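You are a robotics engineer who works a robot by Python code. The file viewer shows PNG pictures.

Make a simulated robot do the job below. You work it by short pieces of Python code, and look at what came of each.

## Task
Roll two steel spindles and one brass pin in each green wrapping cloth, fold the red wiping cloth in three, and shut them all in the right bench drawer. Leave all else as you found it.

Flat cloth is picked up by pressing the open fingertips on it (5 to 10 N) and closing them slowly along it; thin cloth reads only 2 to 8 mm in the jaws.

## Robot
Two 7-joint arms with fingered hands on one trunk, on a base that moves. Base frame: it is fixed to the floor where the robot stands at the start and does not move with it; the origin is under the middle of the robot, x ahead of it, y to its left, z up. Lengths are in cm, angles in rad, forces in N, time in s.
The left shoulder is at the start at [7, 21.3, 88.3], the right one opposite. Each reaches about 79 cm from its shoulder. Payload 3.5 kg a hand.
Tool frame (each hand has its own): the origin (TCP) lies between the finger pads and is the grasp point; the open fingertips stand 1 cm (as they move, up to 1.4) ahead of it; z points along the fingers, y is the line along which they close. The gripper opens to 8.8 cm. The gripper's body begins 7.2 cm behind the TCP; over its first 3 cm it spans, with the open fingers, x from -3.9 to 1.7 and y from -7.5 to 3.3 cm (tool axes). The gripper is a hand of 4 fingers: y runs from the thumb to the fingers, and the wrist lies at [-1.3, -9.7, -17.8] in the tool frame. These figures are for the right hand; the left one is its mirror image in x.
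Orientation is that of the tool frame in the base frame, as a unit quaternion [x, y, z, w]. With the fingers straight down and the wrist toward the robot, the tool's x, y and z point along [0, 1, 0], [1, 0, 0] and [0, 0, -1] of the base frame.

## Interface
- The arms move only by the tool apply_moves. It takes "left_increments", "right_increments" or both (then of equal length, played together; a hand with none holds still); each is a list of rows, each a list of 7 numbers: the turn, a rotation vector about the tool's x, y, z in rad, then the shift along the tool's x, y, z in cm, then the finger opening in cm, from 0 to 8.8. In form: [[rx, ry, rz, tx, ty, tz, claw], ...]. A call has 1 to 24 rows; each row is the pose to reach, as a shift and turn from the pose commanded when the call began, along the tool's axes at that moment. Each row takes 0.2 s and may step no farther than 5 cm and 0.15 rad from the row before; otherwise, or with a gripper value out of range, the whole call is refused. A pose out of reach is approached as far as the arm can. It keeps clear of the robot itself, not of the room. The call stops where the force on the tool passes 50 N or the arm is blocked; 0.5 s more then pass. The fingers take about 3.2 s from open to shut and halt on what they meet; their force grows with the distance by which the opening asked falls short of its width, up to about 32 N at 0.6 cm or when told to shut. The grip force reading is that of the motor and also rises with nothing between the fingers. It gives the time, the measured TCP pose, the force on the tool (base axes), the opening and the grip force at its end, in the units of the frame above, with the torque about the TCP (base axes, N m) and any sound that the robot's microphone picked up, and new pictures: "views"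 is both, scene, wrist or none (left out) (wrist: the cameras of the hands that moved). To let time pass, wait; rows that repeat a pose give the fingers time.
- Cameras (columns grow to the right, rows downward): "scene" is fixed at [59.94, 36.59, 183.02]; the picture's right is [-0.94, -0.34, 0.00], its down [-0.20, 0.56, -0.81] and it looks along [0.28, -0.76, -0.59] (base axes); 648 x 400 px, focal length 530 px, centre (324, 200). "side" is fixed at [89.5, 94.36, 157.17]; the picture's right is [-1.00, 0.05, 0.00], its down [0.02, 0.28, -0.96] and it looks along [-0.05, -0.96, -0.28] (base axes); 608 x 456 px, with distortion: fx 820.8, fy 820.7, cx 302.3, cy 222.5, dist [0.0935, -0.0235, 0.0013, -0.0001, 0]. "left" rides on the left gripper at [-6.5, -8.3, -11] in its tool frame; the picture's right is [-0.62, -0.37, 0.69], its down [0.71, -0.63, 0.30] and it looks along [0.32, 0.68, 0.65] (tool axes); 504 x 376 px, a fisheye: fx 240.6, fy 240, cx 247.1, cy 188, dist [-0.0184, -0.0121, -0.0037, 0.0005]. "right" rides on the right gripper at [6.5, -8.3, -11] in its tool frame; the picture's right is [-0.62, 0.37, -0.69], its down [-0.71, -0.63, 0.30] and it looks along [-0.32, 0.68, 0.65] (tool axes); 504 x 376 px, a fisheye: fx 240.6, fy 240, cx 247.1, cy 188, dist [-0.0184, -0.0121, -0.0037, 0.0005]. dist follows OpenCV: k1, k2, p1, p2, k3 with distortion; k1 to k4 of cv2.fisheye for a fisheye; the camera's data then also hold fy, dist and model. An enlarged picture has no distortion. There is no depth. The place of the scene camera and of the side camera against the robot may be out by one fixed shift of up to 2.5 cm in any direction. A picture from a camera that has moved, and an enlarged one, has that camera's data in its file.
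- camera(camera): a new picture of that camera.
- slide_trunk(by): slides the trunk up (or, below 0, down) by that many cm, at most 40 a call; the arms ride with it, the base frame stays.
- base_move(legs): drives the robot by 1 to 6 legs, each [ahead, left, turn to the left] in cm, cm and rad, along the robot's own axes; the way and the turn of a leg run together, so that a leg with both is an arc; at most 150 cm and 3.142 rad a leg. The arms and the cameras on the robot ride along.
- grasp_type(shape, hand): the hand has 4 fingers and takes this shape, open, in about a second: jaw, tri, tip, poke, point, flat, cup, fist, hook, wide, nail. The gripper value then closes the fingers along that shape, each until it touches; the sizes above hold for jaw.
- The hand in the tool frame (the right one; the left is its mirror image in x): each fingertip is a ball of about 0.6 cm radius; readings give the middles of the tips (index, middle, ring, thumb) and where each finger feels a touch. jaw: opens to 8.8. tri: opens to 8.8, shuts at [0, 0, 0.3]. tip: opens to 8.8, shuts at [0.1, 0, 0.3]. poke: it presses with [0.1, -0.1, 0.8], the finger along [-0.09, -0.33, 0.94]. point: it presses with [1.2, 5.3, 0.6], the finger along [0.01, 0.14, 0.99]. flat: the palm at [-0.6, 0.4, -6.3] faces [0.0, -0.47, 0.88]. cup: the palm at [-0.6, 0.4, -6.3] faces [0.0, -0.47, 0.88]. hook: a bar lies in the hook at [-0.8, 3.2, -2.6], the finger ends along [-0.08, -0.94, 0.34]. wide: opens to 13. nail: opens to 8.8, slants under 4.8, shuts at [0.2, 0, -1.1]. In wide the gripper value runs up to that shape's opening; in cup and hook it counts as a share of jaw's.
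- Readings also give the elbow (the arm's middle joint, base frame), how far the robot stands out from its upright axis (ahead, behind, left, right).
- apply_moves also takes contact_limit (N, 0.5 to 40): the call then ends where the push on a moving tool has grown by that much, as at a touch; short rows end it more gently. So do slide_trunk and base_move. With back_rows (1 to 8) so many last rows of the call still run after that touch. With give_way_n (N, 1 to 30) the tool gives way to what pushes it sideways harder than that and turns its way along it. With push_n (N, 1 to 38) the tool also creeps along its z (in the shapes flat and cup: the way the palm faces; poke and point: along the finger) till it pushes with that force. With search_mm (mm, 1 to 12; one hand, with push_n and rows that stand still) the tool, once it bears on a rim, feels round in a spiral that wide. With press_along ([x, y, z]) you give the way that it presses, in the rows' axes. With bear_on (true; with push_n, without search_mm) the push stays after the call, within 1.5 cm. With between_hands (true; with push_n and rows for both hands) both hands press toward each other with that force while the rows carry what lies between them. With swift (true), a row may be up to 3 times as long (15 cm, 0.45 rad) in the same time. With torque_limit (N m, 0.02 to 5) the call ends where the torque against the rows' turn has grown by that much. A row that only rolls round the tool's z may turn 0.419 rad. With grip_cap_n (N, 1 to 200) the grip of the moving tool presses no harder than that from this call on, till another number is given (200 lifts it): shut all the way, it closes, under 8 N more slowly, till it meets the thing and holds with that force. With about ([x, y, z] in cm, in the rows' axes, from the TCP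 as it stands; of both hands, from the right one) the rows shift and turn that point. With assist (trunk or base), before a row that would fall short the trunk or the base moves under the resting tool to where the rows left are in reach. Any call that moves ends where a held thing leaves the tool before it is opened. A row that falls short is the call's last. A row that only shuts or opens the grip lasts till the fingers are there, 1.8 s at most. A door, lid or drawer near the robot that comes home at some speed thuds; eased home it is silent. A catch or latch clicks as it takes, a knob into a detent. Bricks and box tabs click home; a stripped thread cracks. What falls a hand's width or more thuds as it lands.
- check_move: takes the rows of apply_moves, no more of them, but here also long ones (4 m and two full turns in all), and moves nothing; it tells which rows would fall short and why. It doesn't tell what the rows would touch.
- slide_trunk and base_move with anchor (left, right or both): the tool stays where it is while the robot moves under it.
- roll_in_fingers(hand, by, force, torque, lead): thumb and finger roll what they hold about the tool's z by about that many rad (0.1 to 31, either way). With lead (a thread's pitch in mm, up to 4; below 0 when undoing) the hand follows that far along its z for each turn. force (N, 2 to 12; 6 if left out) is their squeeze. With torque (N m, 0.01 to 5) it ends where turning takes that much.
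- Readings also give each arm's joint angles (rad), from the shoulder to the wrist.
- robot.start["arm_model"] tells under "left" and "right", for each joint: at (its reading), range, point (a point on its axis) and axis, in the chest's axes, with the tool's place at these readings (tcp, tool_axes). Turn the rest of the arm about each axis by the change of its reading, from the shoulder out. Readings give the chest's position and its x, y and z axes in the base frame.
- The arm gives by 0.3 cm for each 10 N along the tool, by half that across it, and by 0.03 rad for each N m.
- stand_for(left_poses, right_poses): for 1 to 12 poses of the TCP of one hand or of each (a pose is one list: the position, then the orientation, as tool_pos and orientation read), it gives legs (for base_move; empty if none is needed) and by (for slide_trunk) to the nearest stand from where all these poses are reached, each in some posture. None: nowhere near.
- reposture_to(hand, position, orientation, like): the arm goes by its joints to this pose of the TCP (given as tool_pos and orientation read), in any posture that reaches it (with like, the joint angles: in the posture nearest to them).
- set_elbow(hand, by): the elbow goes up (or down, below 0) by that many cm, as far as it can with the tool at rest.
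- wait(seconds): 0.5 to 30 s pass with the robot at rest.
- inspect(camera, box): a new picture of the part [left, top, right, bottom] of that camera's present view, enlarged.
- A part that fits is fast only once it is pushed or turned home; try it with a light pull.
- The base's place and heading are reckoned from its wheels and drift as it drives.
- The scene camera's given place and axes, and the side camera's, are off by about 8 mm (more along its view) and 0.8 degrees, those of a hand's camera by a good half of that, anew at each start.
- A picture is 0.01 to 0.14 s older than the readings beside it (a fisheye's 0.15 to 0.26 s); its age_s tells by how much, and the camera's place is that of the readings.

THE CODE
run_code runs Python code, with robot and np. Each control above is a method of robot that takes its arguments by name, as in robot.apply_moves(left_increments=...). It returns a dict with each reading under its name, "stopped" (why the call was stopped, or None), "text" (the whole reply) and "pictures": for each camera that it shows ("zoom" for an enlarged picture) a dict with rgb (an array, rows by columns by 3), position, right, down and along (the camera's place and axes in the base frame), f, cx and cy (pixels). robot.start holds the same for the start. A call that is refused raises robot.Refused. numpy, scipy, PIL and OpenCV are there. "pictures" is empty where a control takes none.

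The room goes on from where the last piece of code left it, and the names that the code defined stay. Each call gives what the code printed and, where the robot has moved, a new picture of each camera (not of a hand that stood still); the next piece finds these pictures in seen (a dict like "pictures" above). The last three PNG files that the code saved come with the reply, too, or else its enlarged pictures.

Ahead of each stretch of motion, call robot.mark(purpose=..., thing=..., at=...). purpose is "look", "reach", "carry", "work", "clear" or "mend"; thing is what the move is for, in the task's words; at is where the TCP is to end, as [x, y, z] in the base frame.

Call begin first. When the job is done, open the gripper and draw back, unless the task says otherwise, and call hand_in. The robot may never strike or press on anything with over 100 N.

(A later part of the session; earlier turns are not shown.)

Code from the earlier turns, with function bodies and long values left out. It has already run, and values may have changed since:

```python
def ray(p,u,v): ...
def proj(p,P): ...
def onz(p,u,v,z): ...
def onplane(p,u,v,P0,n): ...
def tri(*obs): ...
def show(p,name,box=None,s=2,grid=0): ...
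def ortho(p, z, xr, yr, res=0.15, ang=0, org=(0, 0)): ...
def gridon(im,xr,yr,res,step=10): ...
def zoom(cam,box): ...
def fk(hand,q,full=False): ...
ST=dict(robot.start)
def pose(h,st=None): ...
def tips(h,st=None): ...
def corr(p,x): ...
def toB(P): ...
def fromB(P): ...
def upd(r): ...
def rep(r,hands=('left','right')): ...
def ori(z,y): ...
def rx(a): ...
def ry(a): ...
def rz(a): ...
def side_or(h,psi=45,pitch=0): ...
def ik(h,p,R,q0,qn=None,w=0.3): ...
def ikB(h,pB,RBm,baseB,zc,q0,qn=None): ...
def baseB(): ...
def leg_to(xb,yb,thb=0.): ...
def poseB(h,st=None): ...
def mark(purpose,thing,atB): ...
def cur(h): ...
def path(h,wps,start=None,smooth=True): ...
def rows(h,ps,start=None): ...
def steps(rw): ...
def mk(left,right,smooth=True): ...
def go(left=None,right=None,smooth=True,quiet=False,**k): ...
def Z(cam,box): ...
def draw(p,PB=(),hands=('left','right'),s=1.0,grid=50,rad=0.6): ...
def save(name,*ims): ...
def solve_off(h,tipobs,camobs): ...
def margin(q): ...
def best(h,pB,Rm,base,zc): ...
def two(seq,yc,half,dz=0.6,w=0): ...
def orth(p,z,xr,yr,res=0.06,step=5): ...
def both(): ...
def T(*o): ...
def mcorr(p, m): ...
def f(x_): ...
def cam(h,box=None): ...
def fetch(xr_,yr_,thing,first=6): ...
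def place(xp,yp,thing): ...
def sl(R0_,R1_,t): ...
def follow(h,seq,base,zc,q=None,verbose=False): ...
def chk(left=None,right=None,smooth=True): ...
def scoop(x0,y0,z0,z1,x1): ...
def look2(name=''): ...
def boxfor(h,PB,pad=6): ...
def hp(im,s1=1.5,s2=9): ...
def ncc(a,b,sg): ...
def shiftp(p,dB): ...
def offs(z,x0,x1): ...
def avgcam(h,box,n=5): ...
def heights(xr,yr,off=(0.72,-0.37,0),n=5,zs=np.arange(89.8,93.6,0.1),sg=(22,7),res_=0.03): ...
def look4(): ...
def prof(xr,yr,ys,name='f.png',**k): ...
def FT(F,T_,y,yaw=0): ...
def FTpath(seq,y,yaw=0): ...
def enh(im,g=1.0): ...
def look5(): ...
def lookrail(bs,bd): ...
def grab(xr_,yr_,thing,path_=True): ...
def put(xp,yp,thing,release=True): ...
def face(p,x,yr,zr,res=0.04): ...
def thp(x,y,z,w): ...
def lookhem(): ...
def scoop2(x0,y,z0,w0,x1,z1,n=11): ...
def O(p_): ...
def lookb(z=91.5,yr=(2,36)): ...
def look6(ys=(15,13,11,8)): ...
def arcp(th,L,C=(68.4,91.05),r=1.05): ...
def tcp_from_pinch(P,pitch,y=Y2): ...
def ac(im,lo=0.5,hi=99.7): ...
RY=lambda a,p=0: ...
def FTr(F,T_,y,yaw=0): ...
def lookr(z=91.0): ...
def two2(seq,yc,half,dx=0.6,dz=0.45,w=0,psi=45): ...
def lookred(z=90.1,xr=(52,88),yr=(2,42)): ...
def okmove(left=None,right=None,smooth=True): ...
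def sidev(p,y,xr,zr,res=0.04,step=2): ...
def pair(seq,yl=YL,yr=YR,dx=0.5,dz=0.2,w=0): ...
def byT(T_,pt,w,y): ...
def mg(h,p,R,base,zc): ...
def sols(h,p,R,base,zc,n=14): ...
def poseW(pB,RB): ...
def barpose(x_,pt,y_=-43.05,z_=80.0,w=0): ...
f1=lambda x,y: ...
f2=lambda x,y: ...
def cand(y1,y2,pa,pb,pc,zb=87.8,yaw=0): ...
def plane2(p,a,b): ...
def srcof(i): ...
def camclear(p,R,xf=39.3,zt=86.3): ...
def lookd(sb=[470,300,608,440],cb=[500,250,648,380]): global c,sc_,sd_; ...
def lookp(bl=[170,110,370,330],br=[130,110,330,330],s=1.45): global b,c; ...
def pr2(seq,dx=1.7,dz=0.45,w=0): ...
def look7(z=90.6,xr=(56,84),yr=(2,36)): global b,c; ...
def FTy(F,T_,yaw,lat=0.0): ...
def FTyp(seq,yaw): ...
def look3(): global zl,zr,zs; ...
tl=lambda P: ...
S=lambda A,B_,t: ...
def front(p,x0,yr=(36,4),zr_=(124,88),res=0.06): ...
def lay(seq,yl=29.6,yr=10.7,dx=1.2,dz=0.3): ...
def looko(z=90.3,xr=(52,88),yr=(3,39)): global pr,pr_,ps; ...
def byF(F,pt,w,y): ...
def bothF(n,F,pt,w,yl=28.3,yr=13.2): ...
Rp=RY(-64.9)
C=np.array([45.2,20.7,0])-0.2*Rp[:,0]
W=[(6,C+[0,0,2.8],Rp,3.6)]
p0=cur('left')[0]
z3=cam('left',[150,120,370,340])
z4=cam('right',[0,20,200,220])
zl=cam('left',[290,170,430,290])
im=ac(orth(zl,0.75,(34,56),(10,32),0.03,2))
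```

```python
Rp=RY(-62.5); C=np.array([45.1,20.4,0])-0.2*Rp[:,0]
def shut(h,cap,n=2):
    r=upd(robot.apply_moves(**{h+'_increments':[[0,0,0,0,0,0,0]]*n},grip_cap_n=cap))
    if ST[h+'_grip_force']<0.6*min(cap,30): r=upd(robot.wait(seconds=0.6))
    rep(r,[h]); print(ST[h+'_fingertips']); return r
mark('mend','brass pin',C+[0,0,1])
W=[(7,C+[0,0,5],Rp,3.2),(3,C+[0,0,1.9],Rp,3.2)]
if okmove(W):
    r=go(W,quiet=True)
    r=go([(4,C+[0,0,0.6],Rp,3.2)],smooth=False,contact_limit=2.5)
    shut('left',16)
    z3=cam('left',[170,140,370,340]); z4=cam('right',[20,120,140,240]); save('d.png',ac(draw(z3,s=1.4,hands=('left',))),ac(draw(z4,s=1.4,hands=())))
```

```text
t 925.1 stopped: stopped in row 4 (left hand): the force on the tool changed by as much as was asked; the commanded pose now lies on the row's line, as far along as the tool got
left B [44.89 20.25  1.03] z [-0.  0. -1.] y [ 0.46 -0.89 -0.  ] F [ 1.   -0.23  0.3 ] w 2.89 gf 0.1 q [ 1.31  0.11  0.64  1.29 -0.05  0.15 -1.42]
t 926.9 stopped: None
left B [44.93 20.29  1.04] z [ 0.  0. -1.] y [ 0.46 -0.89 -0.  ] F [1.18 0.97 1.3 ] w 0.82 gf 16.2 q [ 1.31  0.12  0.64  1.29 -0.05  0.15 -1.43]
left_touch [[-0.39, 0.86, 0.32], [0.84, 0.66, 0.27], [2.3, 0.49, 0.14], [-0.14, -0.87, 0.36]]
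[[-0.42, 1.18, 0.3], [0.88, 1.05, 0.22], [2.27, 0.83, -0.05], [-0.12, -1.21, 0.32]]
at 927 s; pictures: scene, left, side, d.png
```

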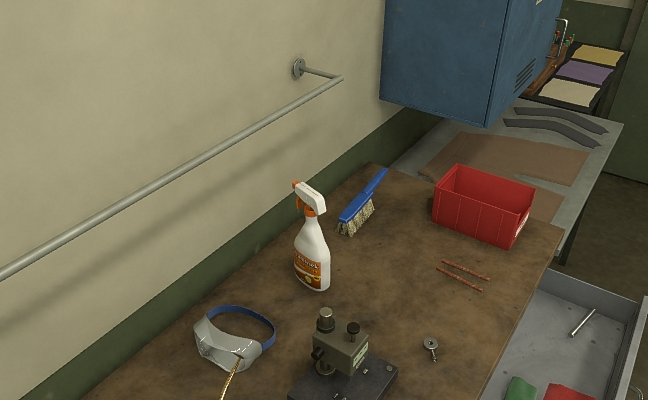

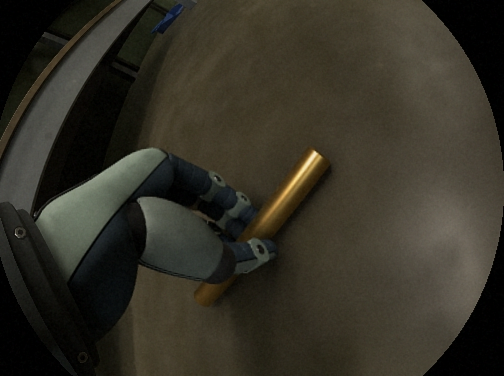

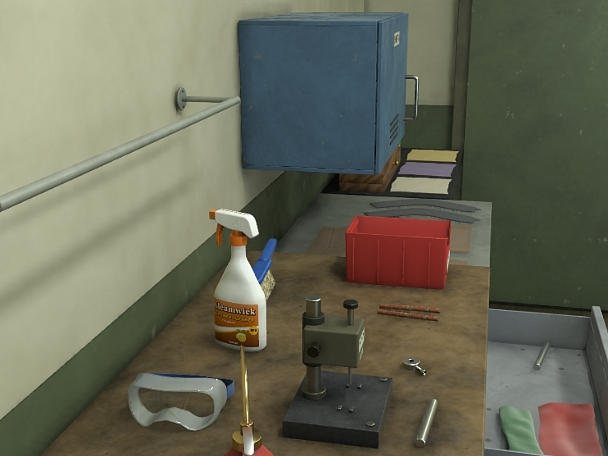

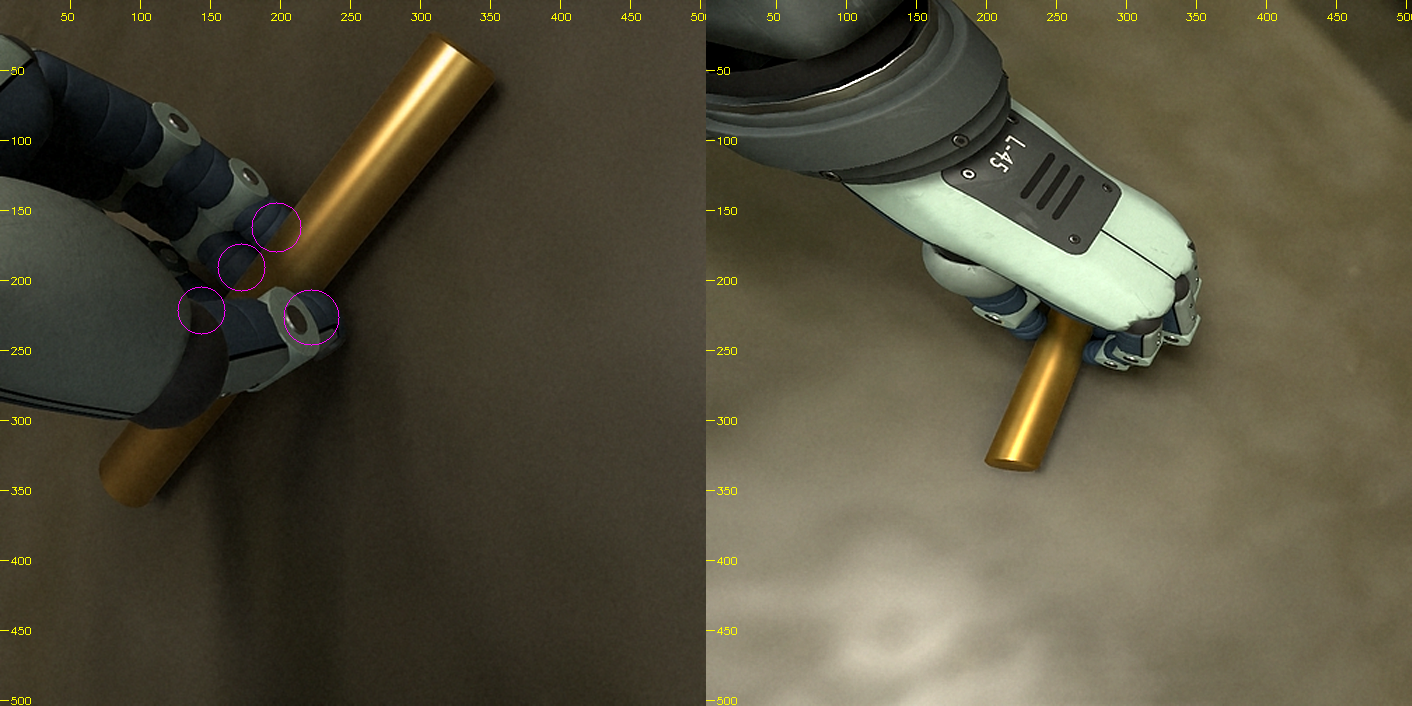

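```python
p0=cur('left')[0]
mark('carry','brass pin',(46,27,24))
W=[(3,p0+[0,0,2.0],Rp,0),(16,(46,27,24),RY(0),0)]
if okmove(W):
    r=go(W)
    print(ST['left_fingertips'],ST['left_torque'])
    z3=cam('left',[150,120,370,340]); z4=cam('right',[0,0,200,200]); save('d.png',ac(draw(z3,s=1.4,hands=('left',))),ac(draw(z4,s=1.4,hands=())))
```

```text
t 931.2 stopped: None
left B [46.02 27.13 23.97] z [-0.   -0.01 -1.  ] y [ 1. -0. -0.] F [ 0.91 -0.26 -2.  ] w 0.75 gf 16.1 q [1.8  0.25 1.11 2.02 1.22 0.6  0.18]
left_touch [[-0.46, 0.94, 0.35], [0.91, 0.8, 0.26], [2.34, 0.72, 0.18], [0.01, -0.84, 0.32]]
['left_touch: [[-0.46, 0.94, 0.35], [0.91, 0.8, 0.26], [2.34, 0.72, 0.18], [0.01, -0.84, 0.32]]']
[[-0.5, 1.21, 0.51], [0.88, 1.07, 0.48], [2.31, 0.98, -0.07], [-0.05, -1.19, 0.33]] [0.06, 0.15, 0.02]
at 931 s; pictures: scene, left, side, d.png
```

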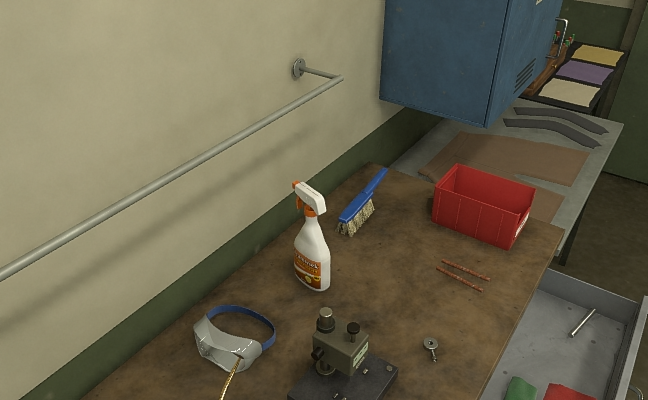

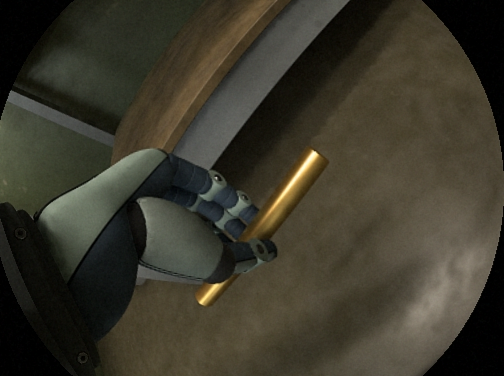

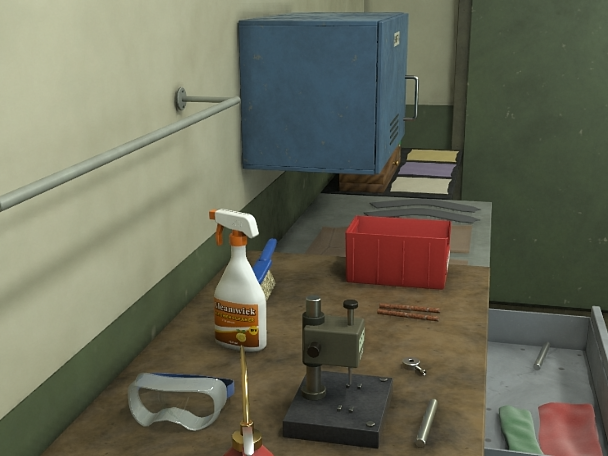

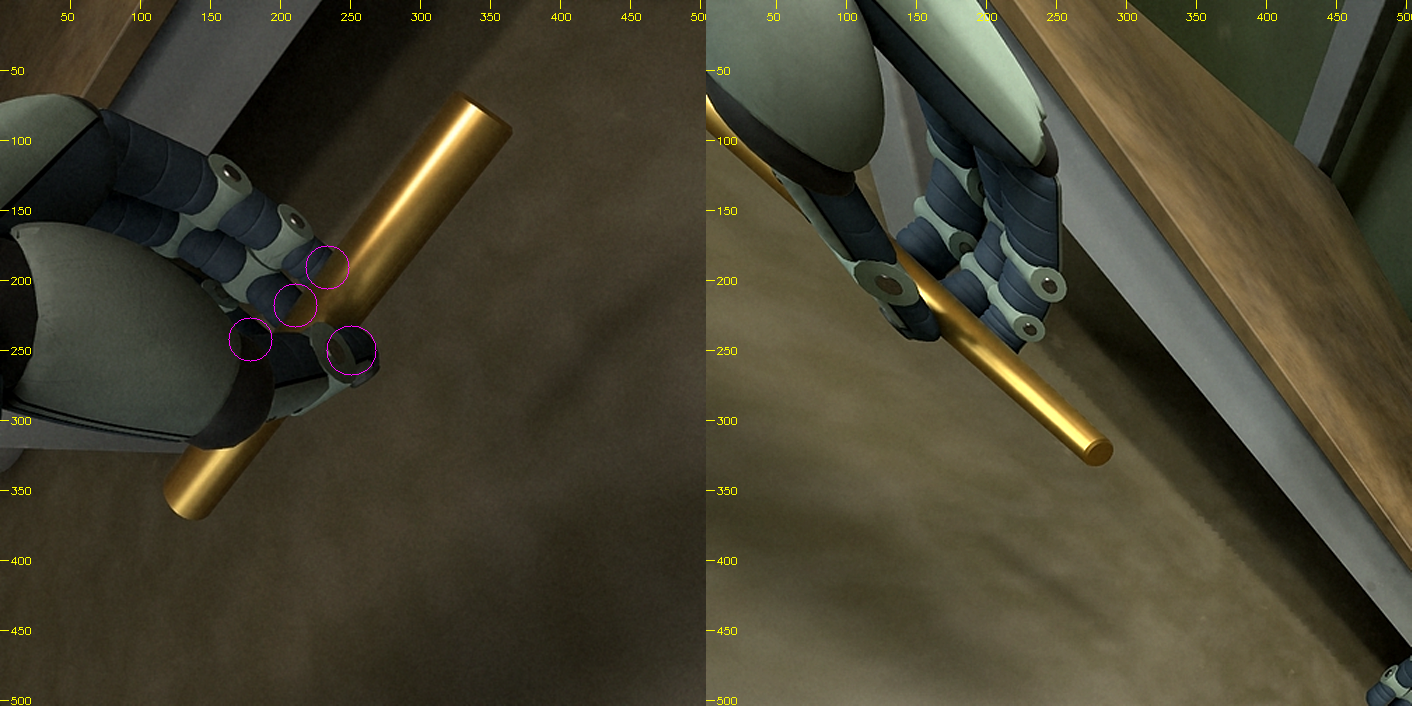

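```python
mark('carry','brass pin',(46,27,96))
r=upd(robot.slide_trunk(by=36))
if r['stopped'] is None: r=upd(robot.slide_trunk(by=36))
rep(r); print(toB(ST['chest position']))
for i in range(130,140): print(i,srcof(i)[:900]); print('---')
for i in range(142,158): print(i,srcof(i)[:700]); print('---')
looko()
```

```text
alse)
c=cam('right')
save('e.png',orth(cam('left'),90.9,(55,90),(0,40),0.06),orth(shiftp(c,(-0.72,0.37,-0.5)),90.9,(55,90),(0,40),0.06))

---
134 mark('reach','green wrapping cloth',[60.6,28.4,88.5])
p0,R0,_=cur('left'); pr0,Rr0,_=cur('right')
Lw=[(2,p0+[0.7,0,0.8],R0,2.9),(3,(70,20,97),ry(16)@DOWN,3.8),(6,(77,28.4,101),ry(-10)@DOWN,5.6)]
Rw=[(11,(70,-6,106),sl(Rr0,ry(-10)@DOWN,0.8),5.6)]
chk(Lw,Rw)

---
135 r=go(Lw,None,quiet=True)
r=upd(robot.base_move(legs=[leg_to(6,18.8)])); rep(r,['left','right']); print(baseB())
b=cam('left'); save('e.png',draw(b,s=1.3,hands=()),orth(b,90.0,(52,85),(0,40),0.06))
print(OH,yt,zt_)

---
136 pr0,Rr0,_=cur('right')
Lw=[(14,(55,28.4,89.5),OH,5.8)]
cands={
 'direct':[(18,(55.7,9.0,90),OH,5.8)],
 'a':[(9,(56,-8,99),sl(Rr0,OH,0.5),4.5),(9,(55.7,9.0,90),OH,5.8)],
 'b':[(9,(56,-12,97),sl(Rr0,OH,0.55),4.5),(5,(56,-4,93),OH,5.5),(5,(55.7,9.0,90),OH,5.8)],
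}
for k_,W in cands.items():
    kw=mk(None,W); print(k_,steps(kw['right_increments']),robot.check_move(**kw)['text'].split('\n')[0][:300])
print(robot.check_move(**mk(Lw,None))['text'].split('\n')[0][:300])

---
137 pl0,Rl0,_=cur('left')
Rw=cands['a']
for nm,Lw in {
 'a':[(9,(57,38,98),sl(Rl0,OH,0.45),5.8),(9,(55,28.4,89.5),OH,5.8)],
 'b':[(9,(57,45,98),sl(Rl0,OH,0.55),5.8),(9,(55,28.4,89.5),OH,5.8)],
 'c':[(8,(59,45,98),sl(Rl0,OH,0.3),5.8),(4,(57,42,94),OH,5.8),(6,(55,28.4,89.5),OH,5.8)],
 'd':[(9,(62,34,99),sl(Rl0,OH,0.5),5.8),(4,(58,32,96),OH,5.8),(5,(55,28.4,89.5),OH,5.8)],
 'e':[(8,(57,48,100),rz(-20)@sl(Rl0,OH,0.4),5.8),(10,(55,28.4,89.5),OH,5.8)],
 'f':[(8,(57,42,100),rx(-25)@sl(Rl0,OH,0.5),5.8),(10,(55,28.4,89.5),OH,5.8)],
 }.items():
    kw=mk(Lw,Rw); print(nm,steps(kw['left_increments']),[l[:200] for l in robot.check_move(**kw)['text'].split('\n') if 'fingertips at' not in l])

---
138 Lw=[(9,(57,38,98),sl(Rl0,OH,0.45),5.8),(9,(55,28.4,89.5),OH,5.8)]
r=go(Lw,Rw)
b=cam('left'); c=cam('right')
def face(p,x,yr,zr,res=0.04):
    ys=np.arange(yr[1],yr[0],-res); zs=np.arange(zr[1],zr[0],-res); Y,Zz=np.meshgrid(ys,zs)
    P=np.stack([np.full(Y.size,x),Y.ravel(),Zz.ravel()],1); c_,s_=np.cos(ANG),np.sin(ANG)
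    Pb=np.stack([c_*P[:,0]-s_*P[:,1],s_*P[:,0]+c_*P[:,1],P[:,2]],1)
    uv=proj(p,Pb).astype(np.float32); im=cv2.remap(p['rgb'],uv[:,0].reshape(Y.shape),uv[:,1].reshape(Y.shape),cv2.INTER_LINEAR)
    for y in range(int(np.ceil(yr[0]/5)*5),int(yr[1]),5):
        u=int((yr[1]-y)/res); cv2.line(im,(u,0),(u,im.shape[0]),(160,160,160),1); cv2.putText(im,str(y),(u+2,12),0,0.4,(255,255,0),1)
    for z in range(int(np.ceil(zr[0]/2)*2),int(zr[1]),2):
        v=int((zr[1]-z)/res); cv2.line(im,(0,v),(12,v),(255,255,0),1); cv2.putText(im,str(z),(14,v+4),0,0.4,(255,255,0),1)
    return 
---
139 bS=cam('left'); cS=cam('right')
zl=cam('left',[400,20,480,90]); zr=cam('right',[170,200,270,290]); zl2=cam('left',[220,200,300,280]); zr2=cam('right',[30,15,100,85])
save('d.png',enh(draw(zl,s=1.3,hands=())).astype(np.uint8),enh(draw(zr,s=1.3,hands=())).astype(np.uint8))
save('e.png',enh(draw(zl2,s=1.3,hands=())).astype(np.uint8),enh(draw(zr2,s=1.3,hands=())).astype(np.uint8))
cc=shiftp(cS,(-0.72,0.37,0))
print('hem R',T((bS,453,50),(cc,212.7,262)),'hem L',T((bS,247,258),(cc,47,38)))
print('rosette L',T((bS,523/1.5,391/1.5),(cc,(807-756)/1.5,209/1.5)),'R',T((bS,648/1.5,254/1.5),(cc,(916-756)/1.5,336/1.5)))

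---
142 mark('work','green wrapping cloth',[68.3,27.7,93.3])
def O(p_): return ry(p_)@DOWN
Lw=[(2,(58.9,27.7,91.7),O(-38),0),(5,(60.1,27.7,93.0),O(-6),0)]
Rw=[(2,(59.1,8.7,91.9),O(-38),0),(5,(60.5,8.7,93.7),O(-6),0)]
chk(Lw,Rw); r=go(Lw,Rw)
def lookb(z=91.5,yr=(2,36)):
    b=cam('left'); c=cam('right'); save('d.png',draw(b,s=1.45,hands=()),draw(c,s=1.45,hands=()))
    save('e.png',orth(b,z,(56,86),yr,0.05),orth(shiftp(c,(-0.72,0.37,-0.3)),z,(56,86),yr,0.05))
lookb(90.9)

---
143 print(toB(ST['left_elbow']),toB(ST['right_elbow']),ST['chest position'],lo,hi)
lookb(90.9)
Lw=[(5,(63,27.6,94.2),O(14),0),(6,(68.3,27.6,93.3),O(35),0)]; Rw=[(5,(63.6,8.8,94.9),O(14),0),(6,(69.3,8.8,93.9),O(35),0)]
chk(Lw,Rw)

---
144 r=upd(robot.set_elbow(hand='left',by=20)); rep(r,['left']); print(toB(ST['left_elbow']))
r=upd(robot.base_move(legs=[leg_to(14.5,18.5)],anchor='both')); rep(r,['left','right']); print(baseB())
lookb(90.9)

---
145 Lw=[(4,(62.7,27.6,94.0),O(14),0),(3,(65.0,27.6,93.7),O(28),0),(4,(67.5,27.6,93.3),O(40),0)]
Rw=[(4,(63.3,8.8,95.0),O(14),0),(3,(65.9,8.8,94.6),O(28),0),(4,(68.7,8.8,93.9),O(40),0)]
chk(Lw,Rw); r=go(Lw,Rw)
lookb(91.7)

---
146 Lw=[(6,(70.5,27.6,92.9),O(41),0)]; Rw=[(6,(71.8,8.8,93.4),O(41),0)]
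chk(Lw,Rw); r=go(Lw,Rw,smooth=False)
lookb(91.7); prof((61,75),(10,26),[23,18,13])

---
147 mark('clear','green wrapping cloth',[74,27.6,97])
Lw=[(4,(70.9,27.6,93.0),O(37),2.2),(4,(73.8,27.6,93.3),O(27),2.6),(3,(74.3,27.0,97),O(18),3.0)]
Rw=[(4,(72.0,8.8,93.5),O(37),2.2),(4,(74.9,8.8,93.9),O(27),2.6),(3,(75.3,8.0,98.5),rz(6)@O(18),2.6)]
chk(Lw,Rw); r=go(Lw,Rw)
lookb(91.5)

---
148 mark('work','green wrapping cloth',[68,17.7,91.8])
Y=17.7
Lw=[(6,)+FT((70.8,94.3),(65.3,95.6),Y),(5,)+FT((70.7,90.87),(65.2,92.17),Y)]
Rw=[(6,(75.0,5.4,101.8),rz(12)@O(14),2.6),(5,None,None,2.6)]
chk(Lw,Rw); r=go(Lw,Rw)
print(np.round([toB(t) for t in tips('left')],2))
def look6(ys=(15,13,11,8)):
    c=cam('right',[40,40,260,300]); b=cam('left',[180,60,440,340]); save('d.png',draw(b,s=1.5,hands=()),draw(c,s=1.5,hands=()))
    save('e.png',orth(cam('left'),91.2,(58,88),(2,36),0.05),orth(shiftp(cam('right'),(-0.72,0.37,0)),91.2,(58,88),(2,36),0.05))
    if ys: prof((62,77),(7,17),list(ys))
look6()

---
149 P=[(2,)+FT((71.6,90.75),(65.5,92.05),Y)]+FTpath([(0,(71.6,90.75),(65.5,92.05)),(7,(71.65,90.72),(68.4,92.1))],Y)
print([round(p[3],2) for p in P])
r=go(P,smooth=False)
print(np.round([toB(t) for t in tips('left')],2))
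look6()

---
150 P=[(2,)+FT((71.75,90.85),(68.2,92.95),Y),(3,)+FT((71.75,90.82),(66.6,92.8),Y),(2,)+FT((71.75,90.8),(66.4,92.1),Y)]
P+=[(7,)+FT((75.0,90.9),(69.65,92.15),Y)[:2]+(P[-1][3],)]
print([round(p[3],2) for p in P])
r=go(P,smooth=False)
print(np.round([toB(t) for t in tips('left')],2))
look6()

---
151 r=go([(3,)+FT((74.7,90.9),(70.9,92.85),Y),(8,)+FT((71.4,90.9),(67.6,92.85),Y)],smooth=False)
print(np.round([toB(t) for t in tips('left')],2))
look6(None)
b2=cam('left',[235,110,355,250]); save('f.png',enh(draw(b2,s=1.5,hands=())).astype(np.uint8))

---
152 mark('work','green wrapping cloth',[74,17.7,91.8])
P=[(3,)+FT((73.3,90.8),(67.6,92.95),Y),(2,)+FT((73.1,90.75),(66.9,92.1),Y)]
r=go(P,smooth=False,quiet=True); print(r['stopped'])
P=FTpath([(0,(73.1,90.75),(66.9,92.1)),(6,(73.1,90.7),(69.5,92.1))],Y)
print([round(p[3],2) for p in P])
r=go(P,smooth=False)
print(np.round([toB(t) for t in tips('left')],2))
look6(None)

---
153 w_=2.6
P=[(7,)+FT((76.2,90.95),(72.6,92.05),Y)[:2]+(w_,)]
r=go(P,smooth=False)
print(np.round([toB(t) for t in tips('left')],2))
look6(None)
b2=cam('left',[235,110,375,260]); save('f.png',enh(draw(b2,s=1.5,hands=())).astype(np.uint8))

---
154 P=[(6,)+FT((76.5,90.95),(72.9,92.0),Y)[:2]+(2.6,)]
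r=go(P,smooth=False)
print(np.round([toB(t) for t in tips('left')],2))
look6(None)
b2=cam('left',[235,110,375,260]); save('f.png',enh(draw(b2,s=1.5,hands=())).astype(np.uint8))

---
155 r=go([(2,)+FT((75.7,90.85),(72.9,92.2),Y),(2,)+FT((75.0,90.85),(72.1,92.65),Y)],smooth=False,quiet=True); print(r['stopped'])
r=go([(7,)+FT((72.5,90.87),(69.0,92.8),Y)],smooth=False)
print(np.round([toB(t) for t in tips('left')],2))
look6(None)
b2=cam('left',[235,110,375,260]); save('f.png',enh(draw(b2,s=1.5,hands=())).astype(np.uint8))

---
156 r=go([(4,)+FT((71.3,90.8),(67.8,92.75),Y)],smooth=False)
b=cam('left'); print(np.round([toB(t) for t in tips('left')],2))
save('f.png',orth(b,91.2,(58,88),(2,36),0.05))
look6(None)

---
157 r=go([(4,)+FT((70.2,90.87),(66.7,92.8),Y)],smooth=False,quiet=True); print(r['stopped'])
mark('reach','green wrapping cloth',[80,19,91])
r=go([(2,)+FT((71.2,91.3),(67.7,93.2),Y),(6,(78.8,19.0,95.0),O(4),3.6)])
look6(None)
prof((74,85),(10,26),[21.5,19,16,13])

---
at 941 s; pictures: scene, right, left, side, d.png, e.png
```

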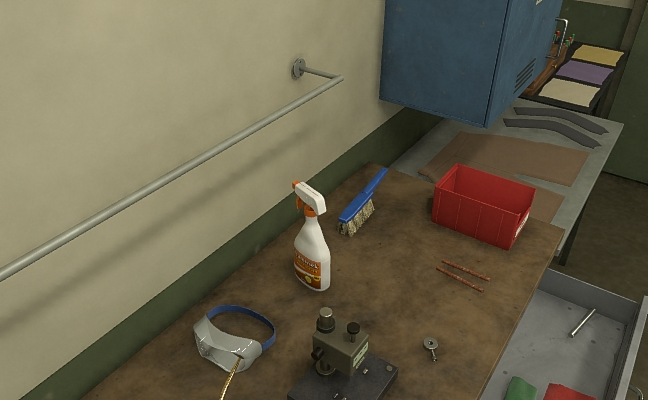

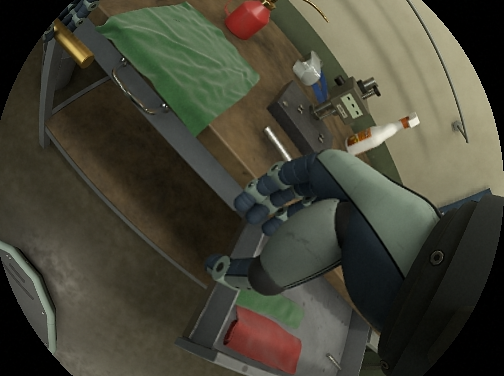

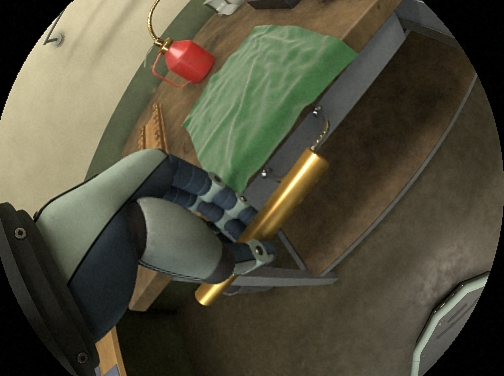

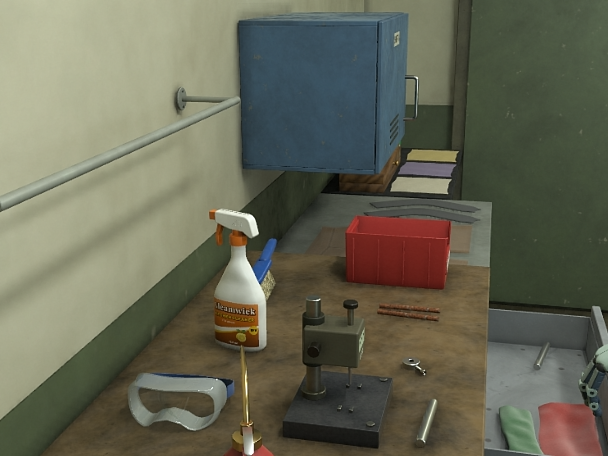

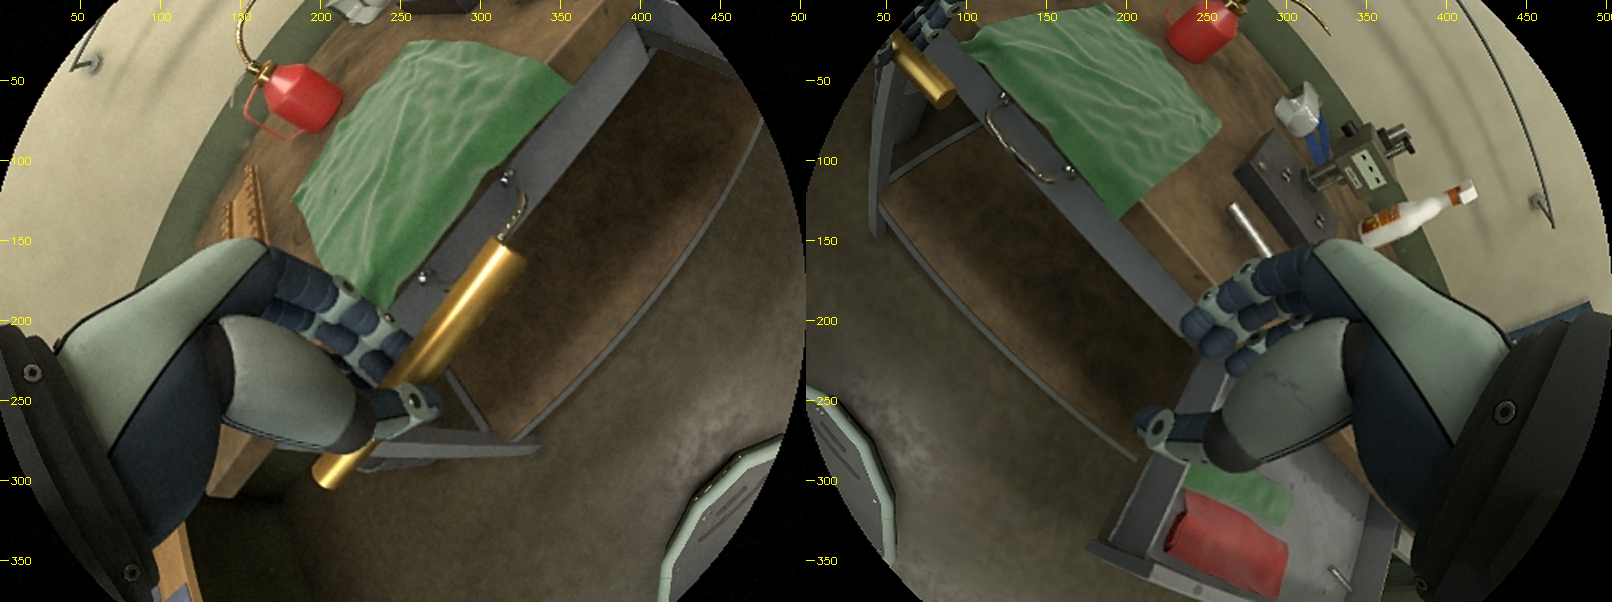

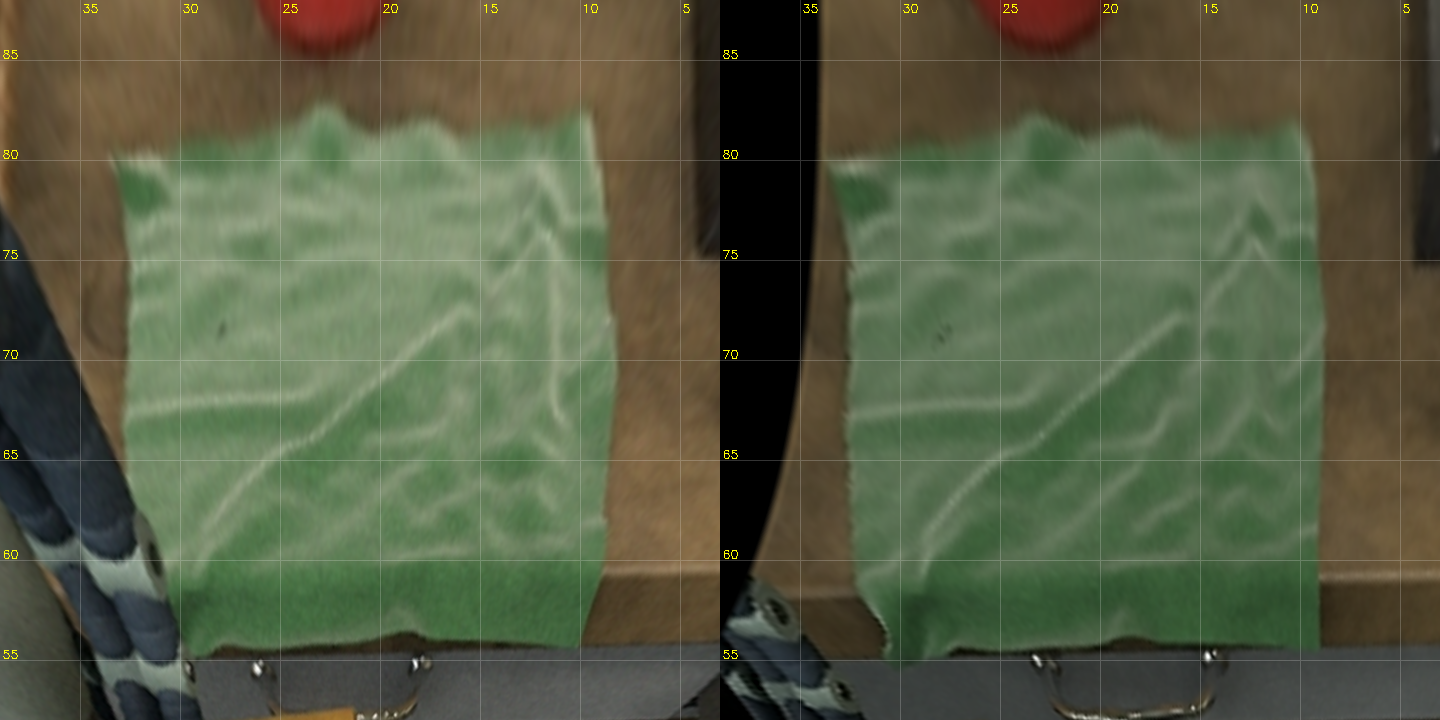

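```python
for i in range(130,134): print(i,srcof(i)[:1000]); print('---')
print(baseB(),cur('left')[0],cur('right')[0],toB(ST['chest position']))
for pt in (0,-8,-15):
    Lw=[(7,(60,22,96),O(pt),0),(4,(64,20.6,93),O(pt),0),(4,(64,20.6,90.8),O(pt),0)]; chk(Lw)
```

```text
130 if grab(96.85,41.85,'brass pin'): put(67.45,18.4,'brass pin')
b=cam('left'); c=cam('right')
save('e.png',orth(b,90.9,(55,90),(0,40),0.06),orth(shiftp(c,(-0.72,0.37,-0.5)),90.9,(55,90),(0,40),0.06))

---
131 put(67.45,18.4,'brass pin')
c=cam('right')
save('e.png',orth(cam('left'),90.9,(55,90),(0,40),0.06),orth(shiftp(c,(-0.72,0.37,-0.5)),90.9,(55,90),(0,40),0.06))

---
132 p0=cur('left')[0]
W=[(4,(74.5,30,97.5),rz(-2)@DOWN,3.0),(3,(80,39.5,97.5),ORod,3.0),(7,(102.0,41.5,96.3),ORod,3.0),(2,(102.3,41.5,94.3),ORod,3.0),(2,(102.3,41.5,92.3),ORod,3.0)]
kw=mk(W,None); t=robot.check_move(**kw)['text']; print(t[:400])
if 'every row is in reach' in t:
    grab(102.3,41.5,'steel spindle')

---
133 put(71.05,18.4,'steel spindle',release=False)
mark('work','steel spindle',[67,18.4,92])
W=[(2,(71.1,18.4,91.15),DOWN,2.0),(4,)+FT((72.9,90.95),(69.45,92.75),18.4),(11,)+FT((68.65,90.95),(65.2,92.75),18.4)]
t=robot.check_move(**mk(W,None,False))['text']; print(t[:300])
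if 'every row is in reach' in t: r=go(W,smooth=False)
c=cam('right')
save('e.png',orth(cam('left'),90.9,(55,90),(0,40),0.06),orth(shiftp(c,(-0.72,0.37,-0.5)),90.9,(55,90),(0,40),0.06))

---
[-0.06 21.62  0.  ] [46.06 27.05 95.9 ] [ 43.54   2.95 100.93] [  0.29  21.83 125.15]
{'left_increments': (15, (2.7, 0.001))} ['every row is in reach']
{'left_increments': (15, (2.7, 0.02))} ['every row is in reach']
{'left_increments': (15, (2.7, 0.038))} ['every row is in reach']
at 941 s; pictures: scene, side
```

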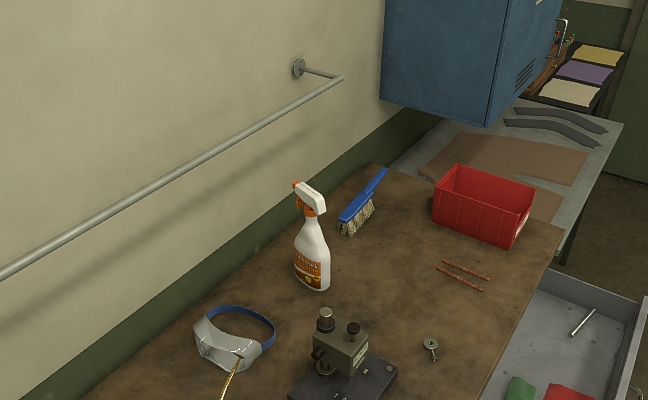

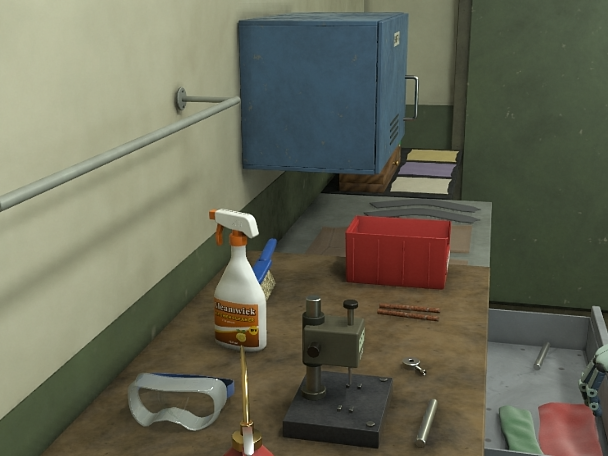

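```python
zl=cam('left',[170,120,370,320]); pL,RL,_=cur('left')
save('f.png',ac(draw(zl,s=1.5,hands=('left',))),ac(orth(zl,pL[2]-0.3,(pL[0]-5,pL[0]+5),(pL[1]-9,pL[1]+9),0.025,1)))
print(pL,RL.round(3))
```

```text
[46.06 27.05 95.9 ] [[ 0.01  1.   -0.  ]
 [ 1.   -0.01 -0.01]
 [-0.01 -0.   -1.  ]]
at 941 s; pictures: f.png
```

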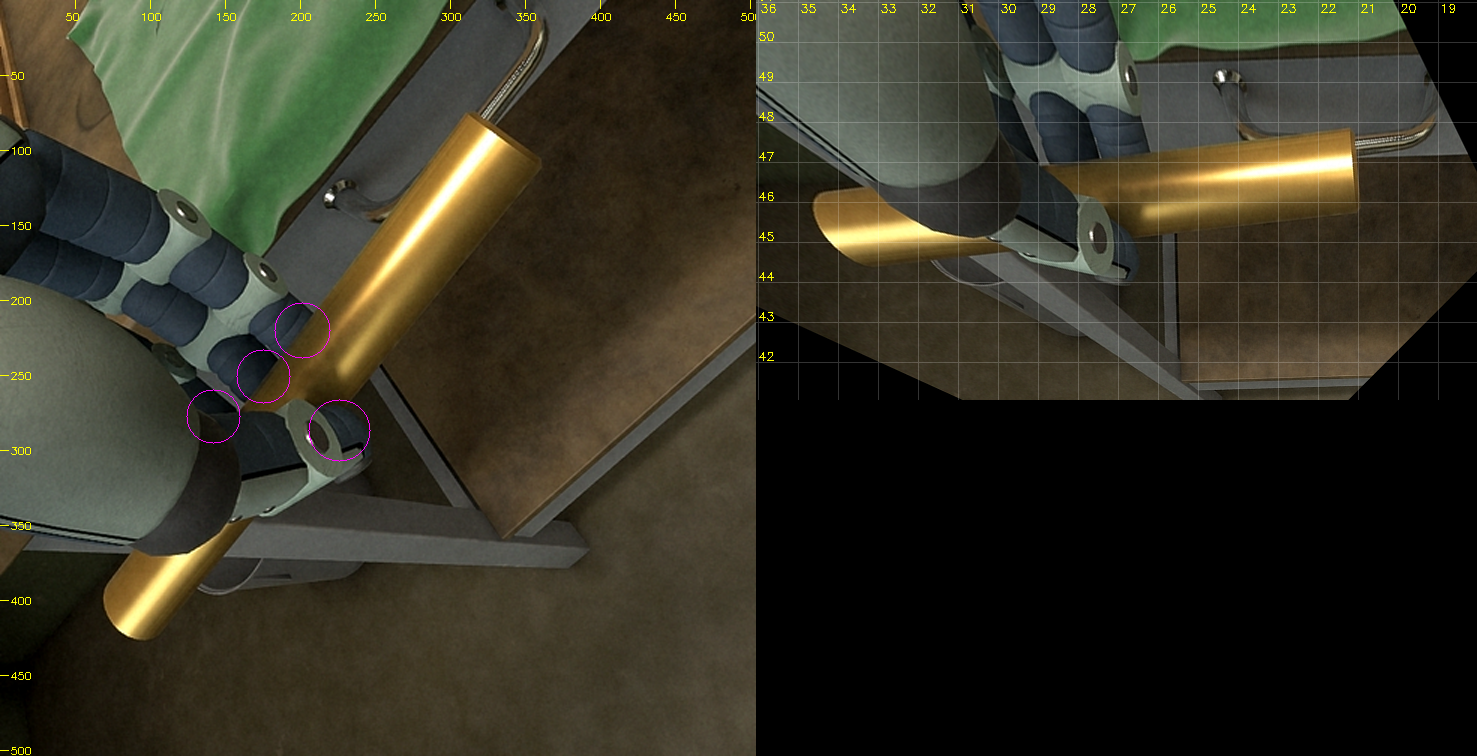

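```python
Rq=RY(-5)
mark('carry','brass pin',(65,20.2,91.2))
Lw=[(8,(60.5,22,96),Rq,0),(5,(65,20.2,92.6),Rq,0)]
Rw=[(13,(52,-8,99),O(-5),3.6)]
if okmove(Lw+[(3,(65,20.2,90.6),Rq,0)],Rw+[(3,None,None,3.6)]):
    r=go(Lw,Rw,quiet=True)
    r=go([(5,(65,20.2,90.6),Rq,0)],smooth=False,contact_limit=3.5)
    p0=cur('left')[0]
    if r['stopped'] and 'force' in r['stopped']:
        mark('clear','brass pin',p0+[0,0,7])
        r=go([(2,p0+[0,0,0.05],Rq,1.6),(2,None,None,2.4),(3,p0+[0,0,3],Rq,2.4),(5,p0+[-2,3,9],RY(0),3.6)],smooth=False)
    looko(90.9)
```

```text
t 946.3 stopped: stopped in row 5 (left hand): the force on the tool changed by as much as was asked; the commanded pose now lies on the row's line, as far along as the tool got
left B [64.98 20.19 91.06] z [ 0.    0.01 -1.  ] y [ 1.   -0.09  0.  ] F [ 1.18  0.24 -1.2 ] w 0.75 gf 16.4 q [ 1.56 -0.12  0.99  0.82  0.75  0.17 -0.59]
left_touch [[-0.53, 0.93, 0.2], [0.81, 0.65, 0.26], [2.22, 0.62, 0.06], [-0.07, -0.77, 0.31]]
['left_touch: [[-0.53, 0.93, 0.2], [0.81, 0.65, 0.26], [2.22, 0.62, 0.06], [-0.07, -0.77, 0.31]]']
t 950.2 stopped: None
left B [ 62.94  23.34 100.04] z [-0.   -0.01 -1.  ] y [ 1.   -0.01 -0.  ] F [ 0.73  0.   -0.3 ] w 3.37 gf 0.1 q [ 1.8   0.05  1.08  1.19  0.94  0.2  -0.41]
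at 950 s; pictures: scene, right, left, side, d.png, e.png
```

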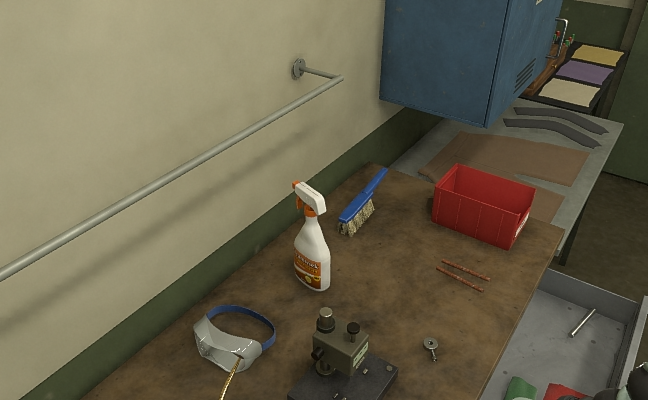

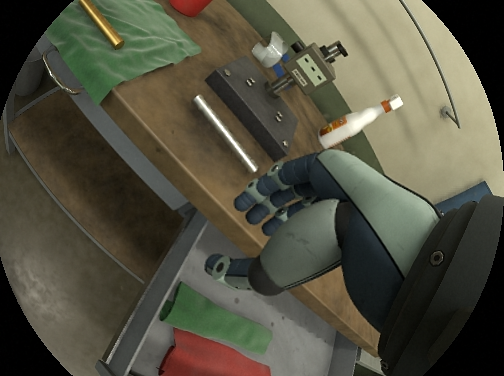

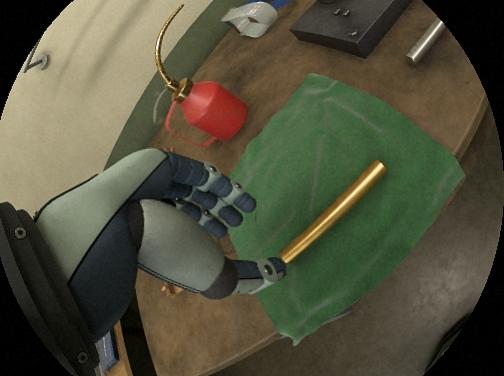

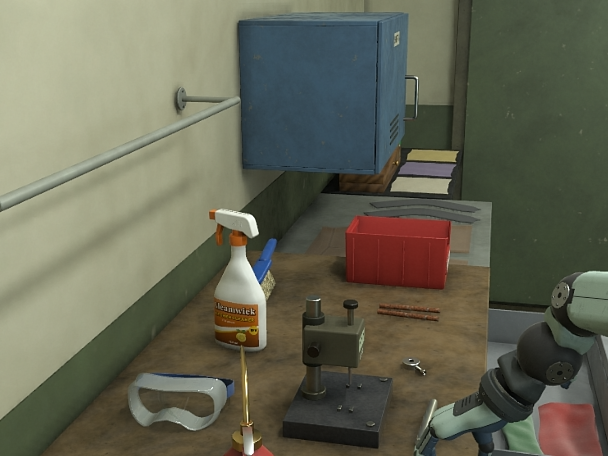

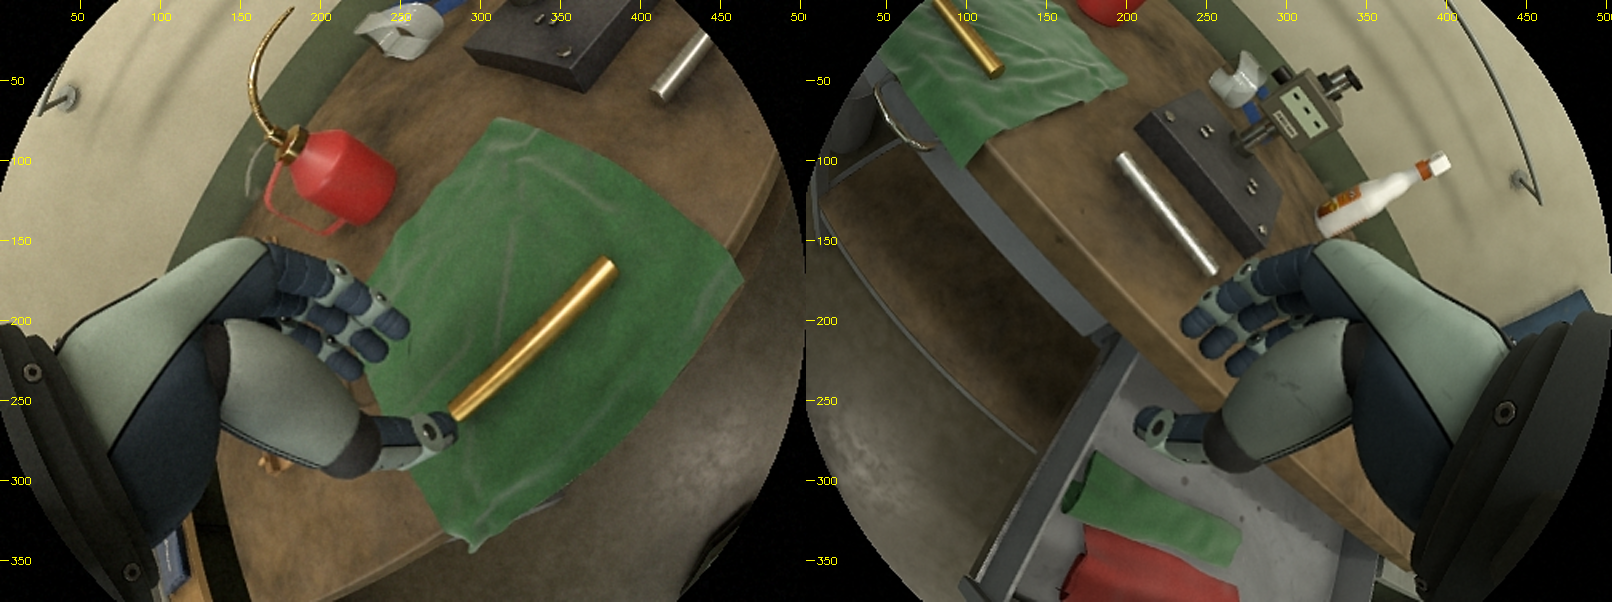

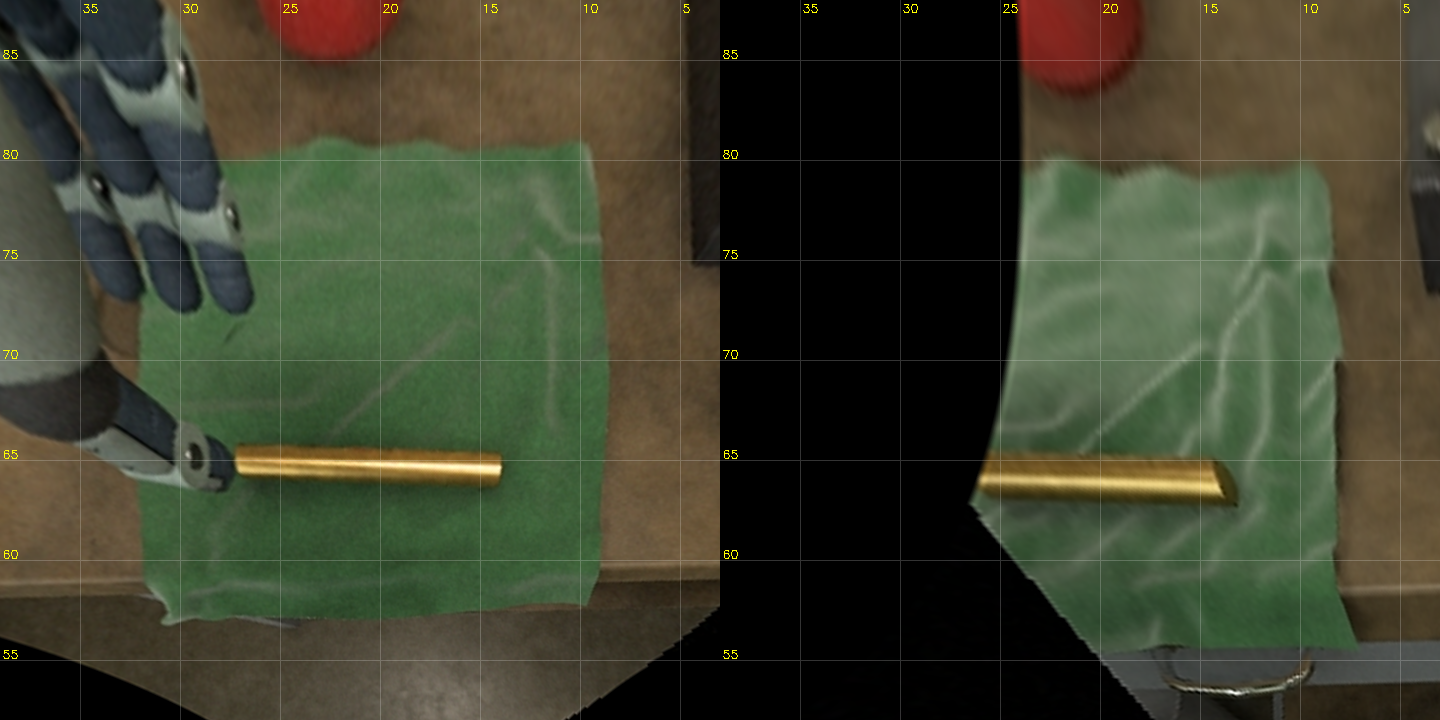

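```python
mark('reach','steel spindle',(49.7,-68.2,77))
r=upd(robot.base_move(legs=[leg_to(4,-20)])); rep(r); print(baseB())
ps=cam('left'); pr=cam('right')
save('d.png',draw(ps,s=1.6,hands=()),draw(pr,s=1.6,hands=()))
Lw=[(10,(68,-2,99),O(4),3.6)]; Rw=[(10,(52,-64.5,92),RY(-8,10),3.6)]
chk(Lw,Rw)
save('e.png',orth(pr,76.3,(34,64),(-80,-44),0.05,2))
```

```text
t 953.1 stopped: None
left B [ 66.81 -16.43  99.98] z [-0.   -0.01 -1.  ] y [ 1.  0. -0.] F [ 0.59 -0.24 -0.2 ] w 3.37 gf 0.0 q [ 1.8   0.05  1.08  1.18  0.95  0.2  -0.4 ]
right B [ 55.8  -47.78  99.17] z [ 0.09 -0.   -1.  ] y [1.   0.   0.09] F [-0.46 -0.55 -0.6 ] w 3.71 gf 0.0 q [ 2.38  0.48 -0.03  2.03  0.01  0.39 -0.48]
[  3.65 -18.18  -0.01]
{'left_increments': (10, (1.45, 0.007)), 'right_increments': (10, (1.86, 0.03))} ['every row is in reach']
at 953 s; pictures: scene, right, left, side, d.png, e.png
```

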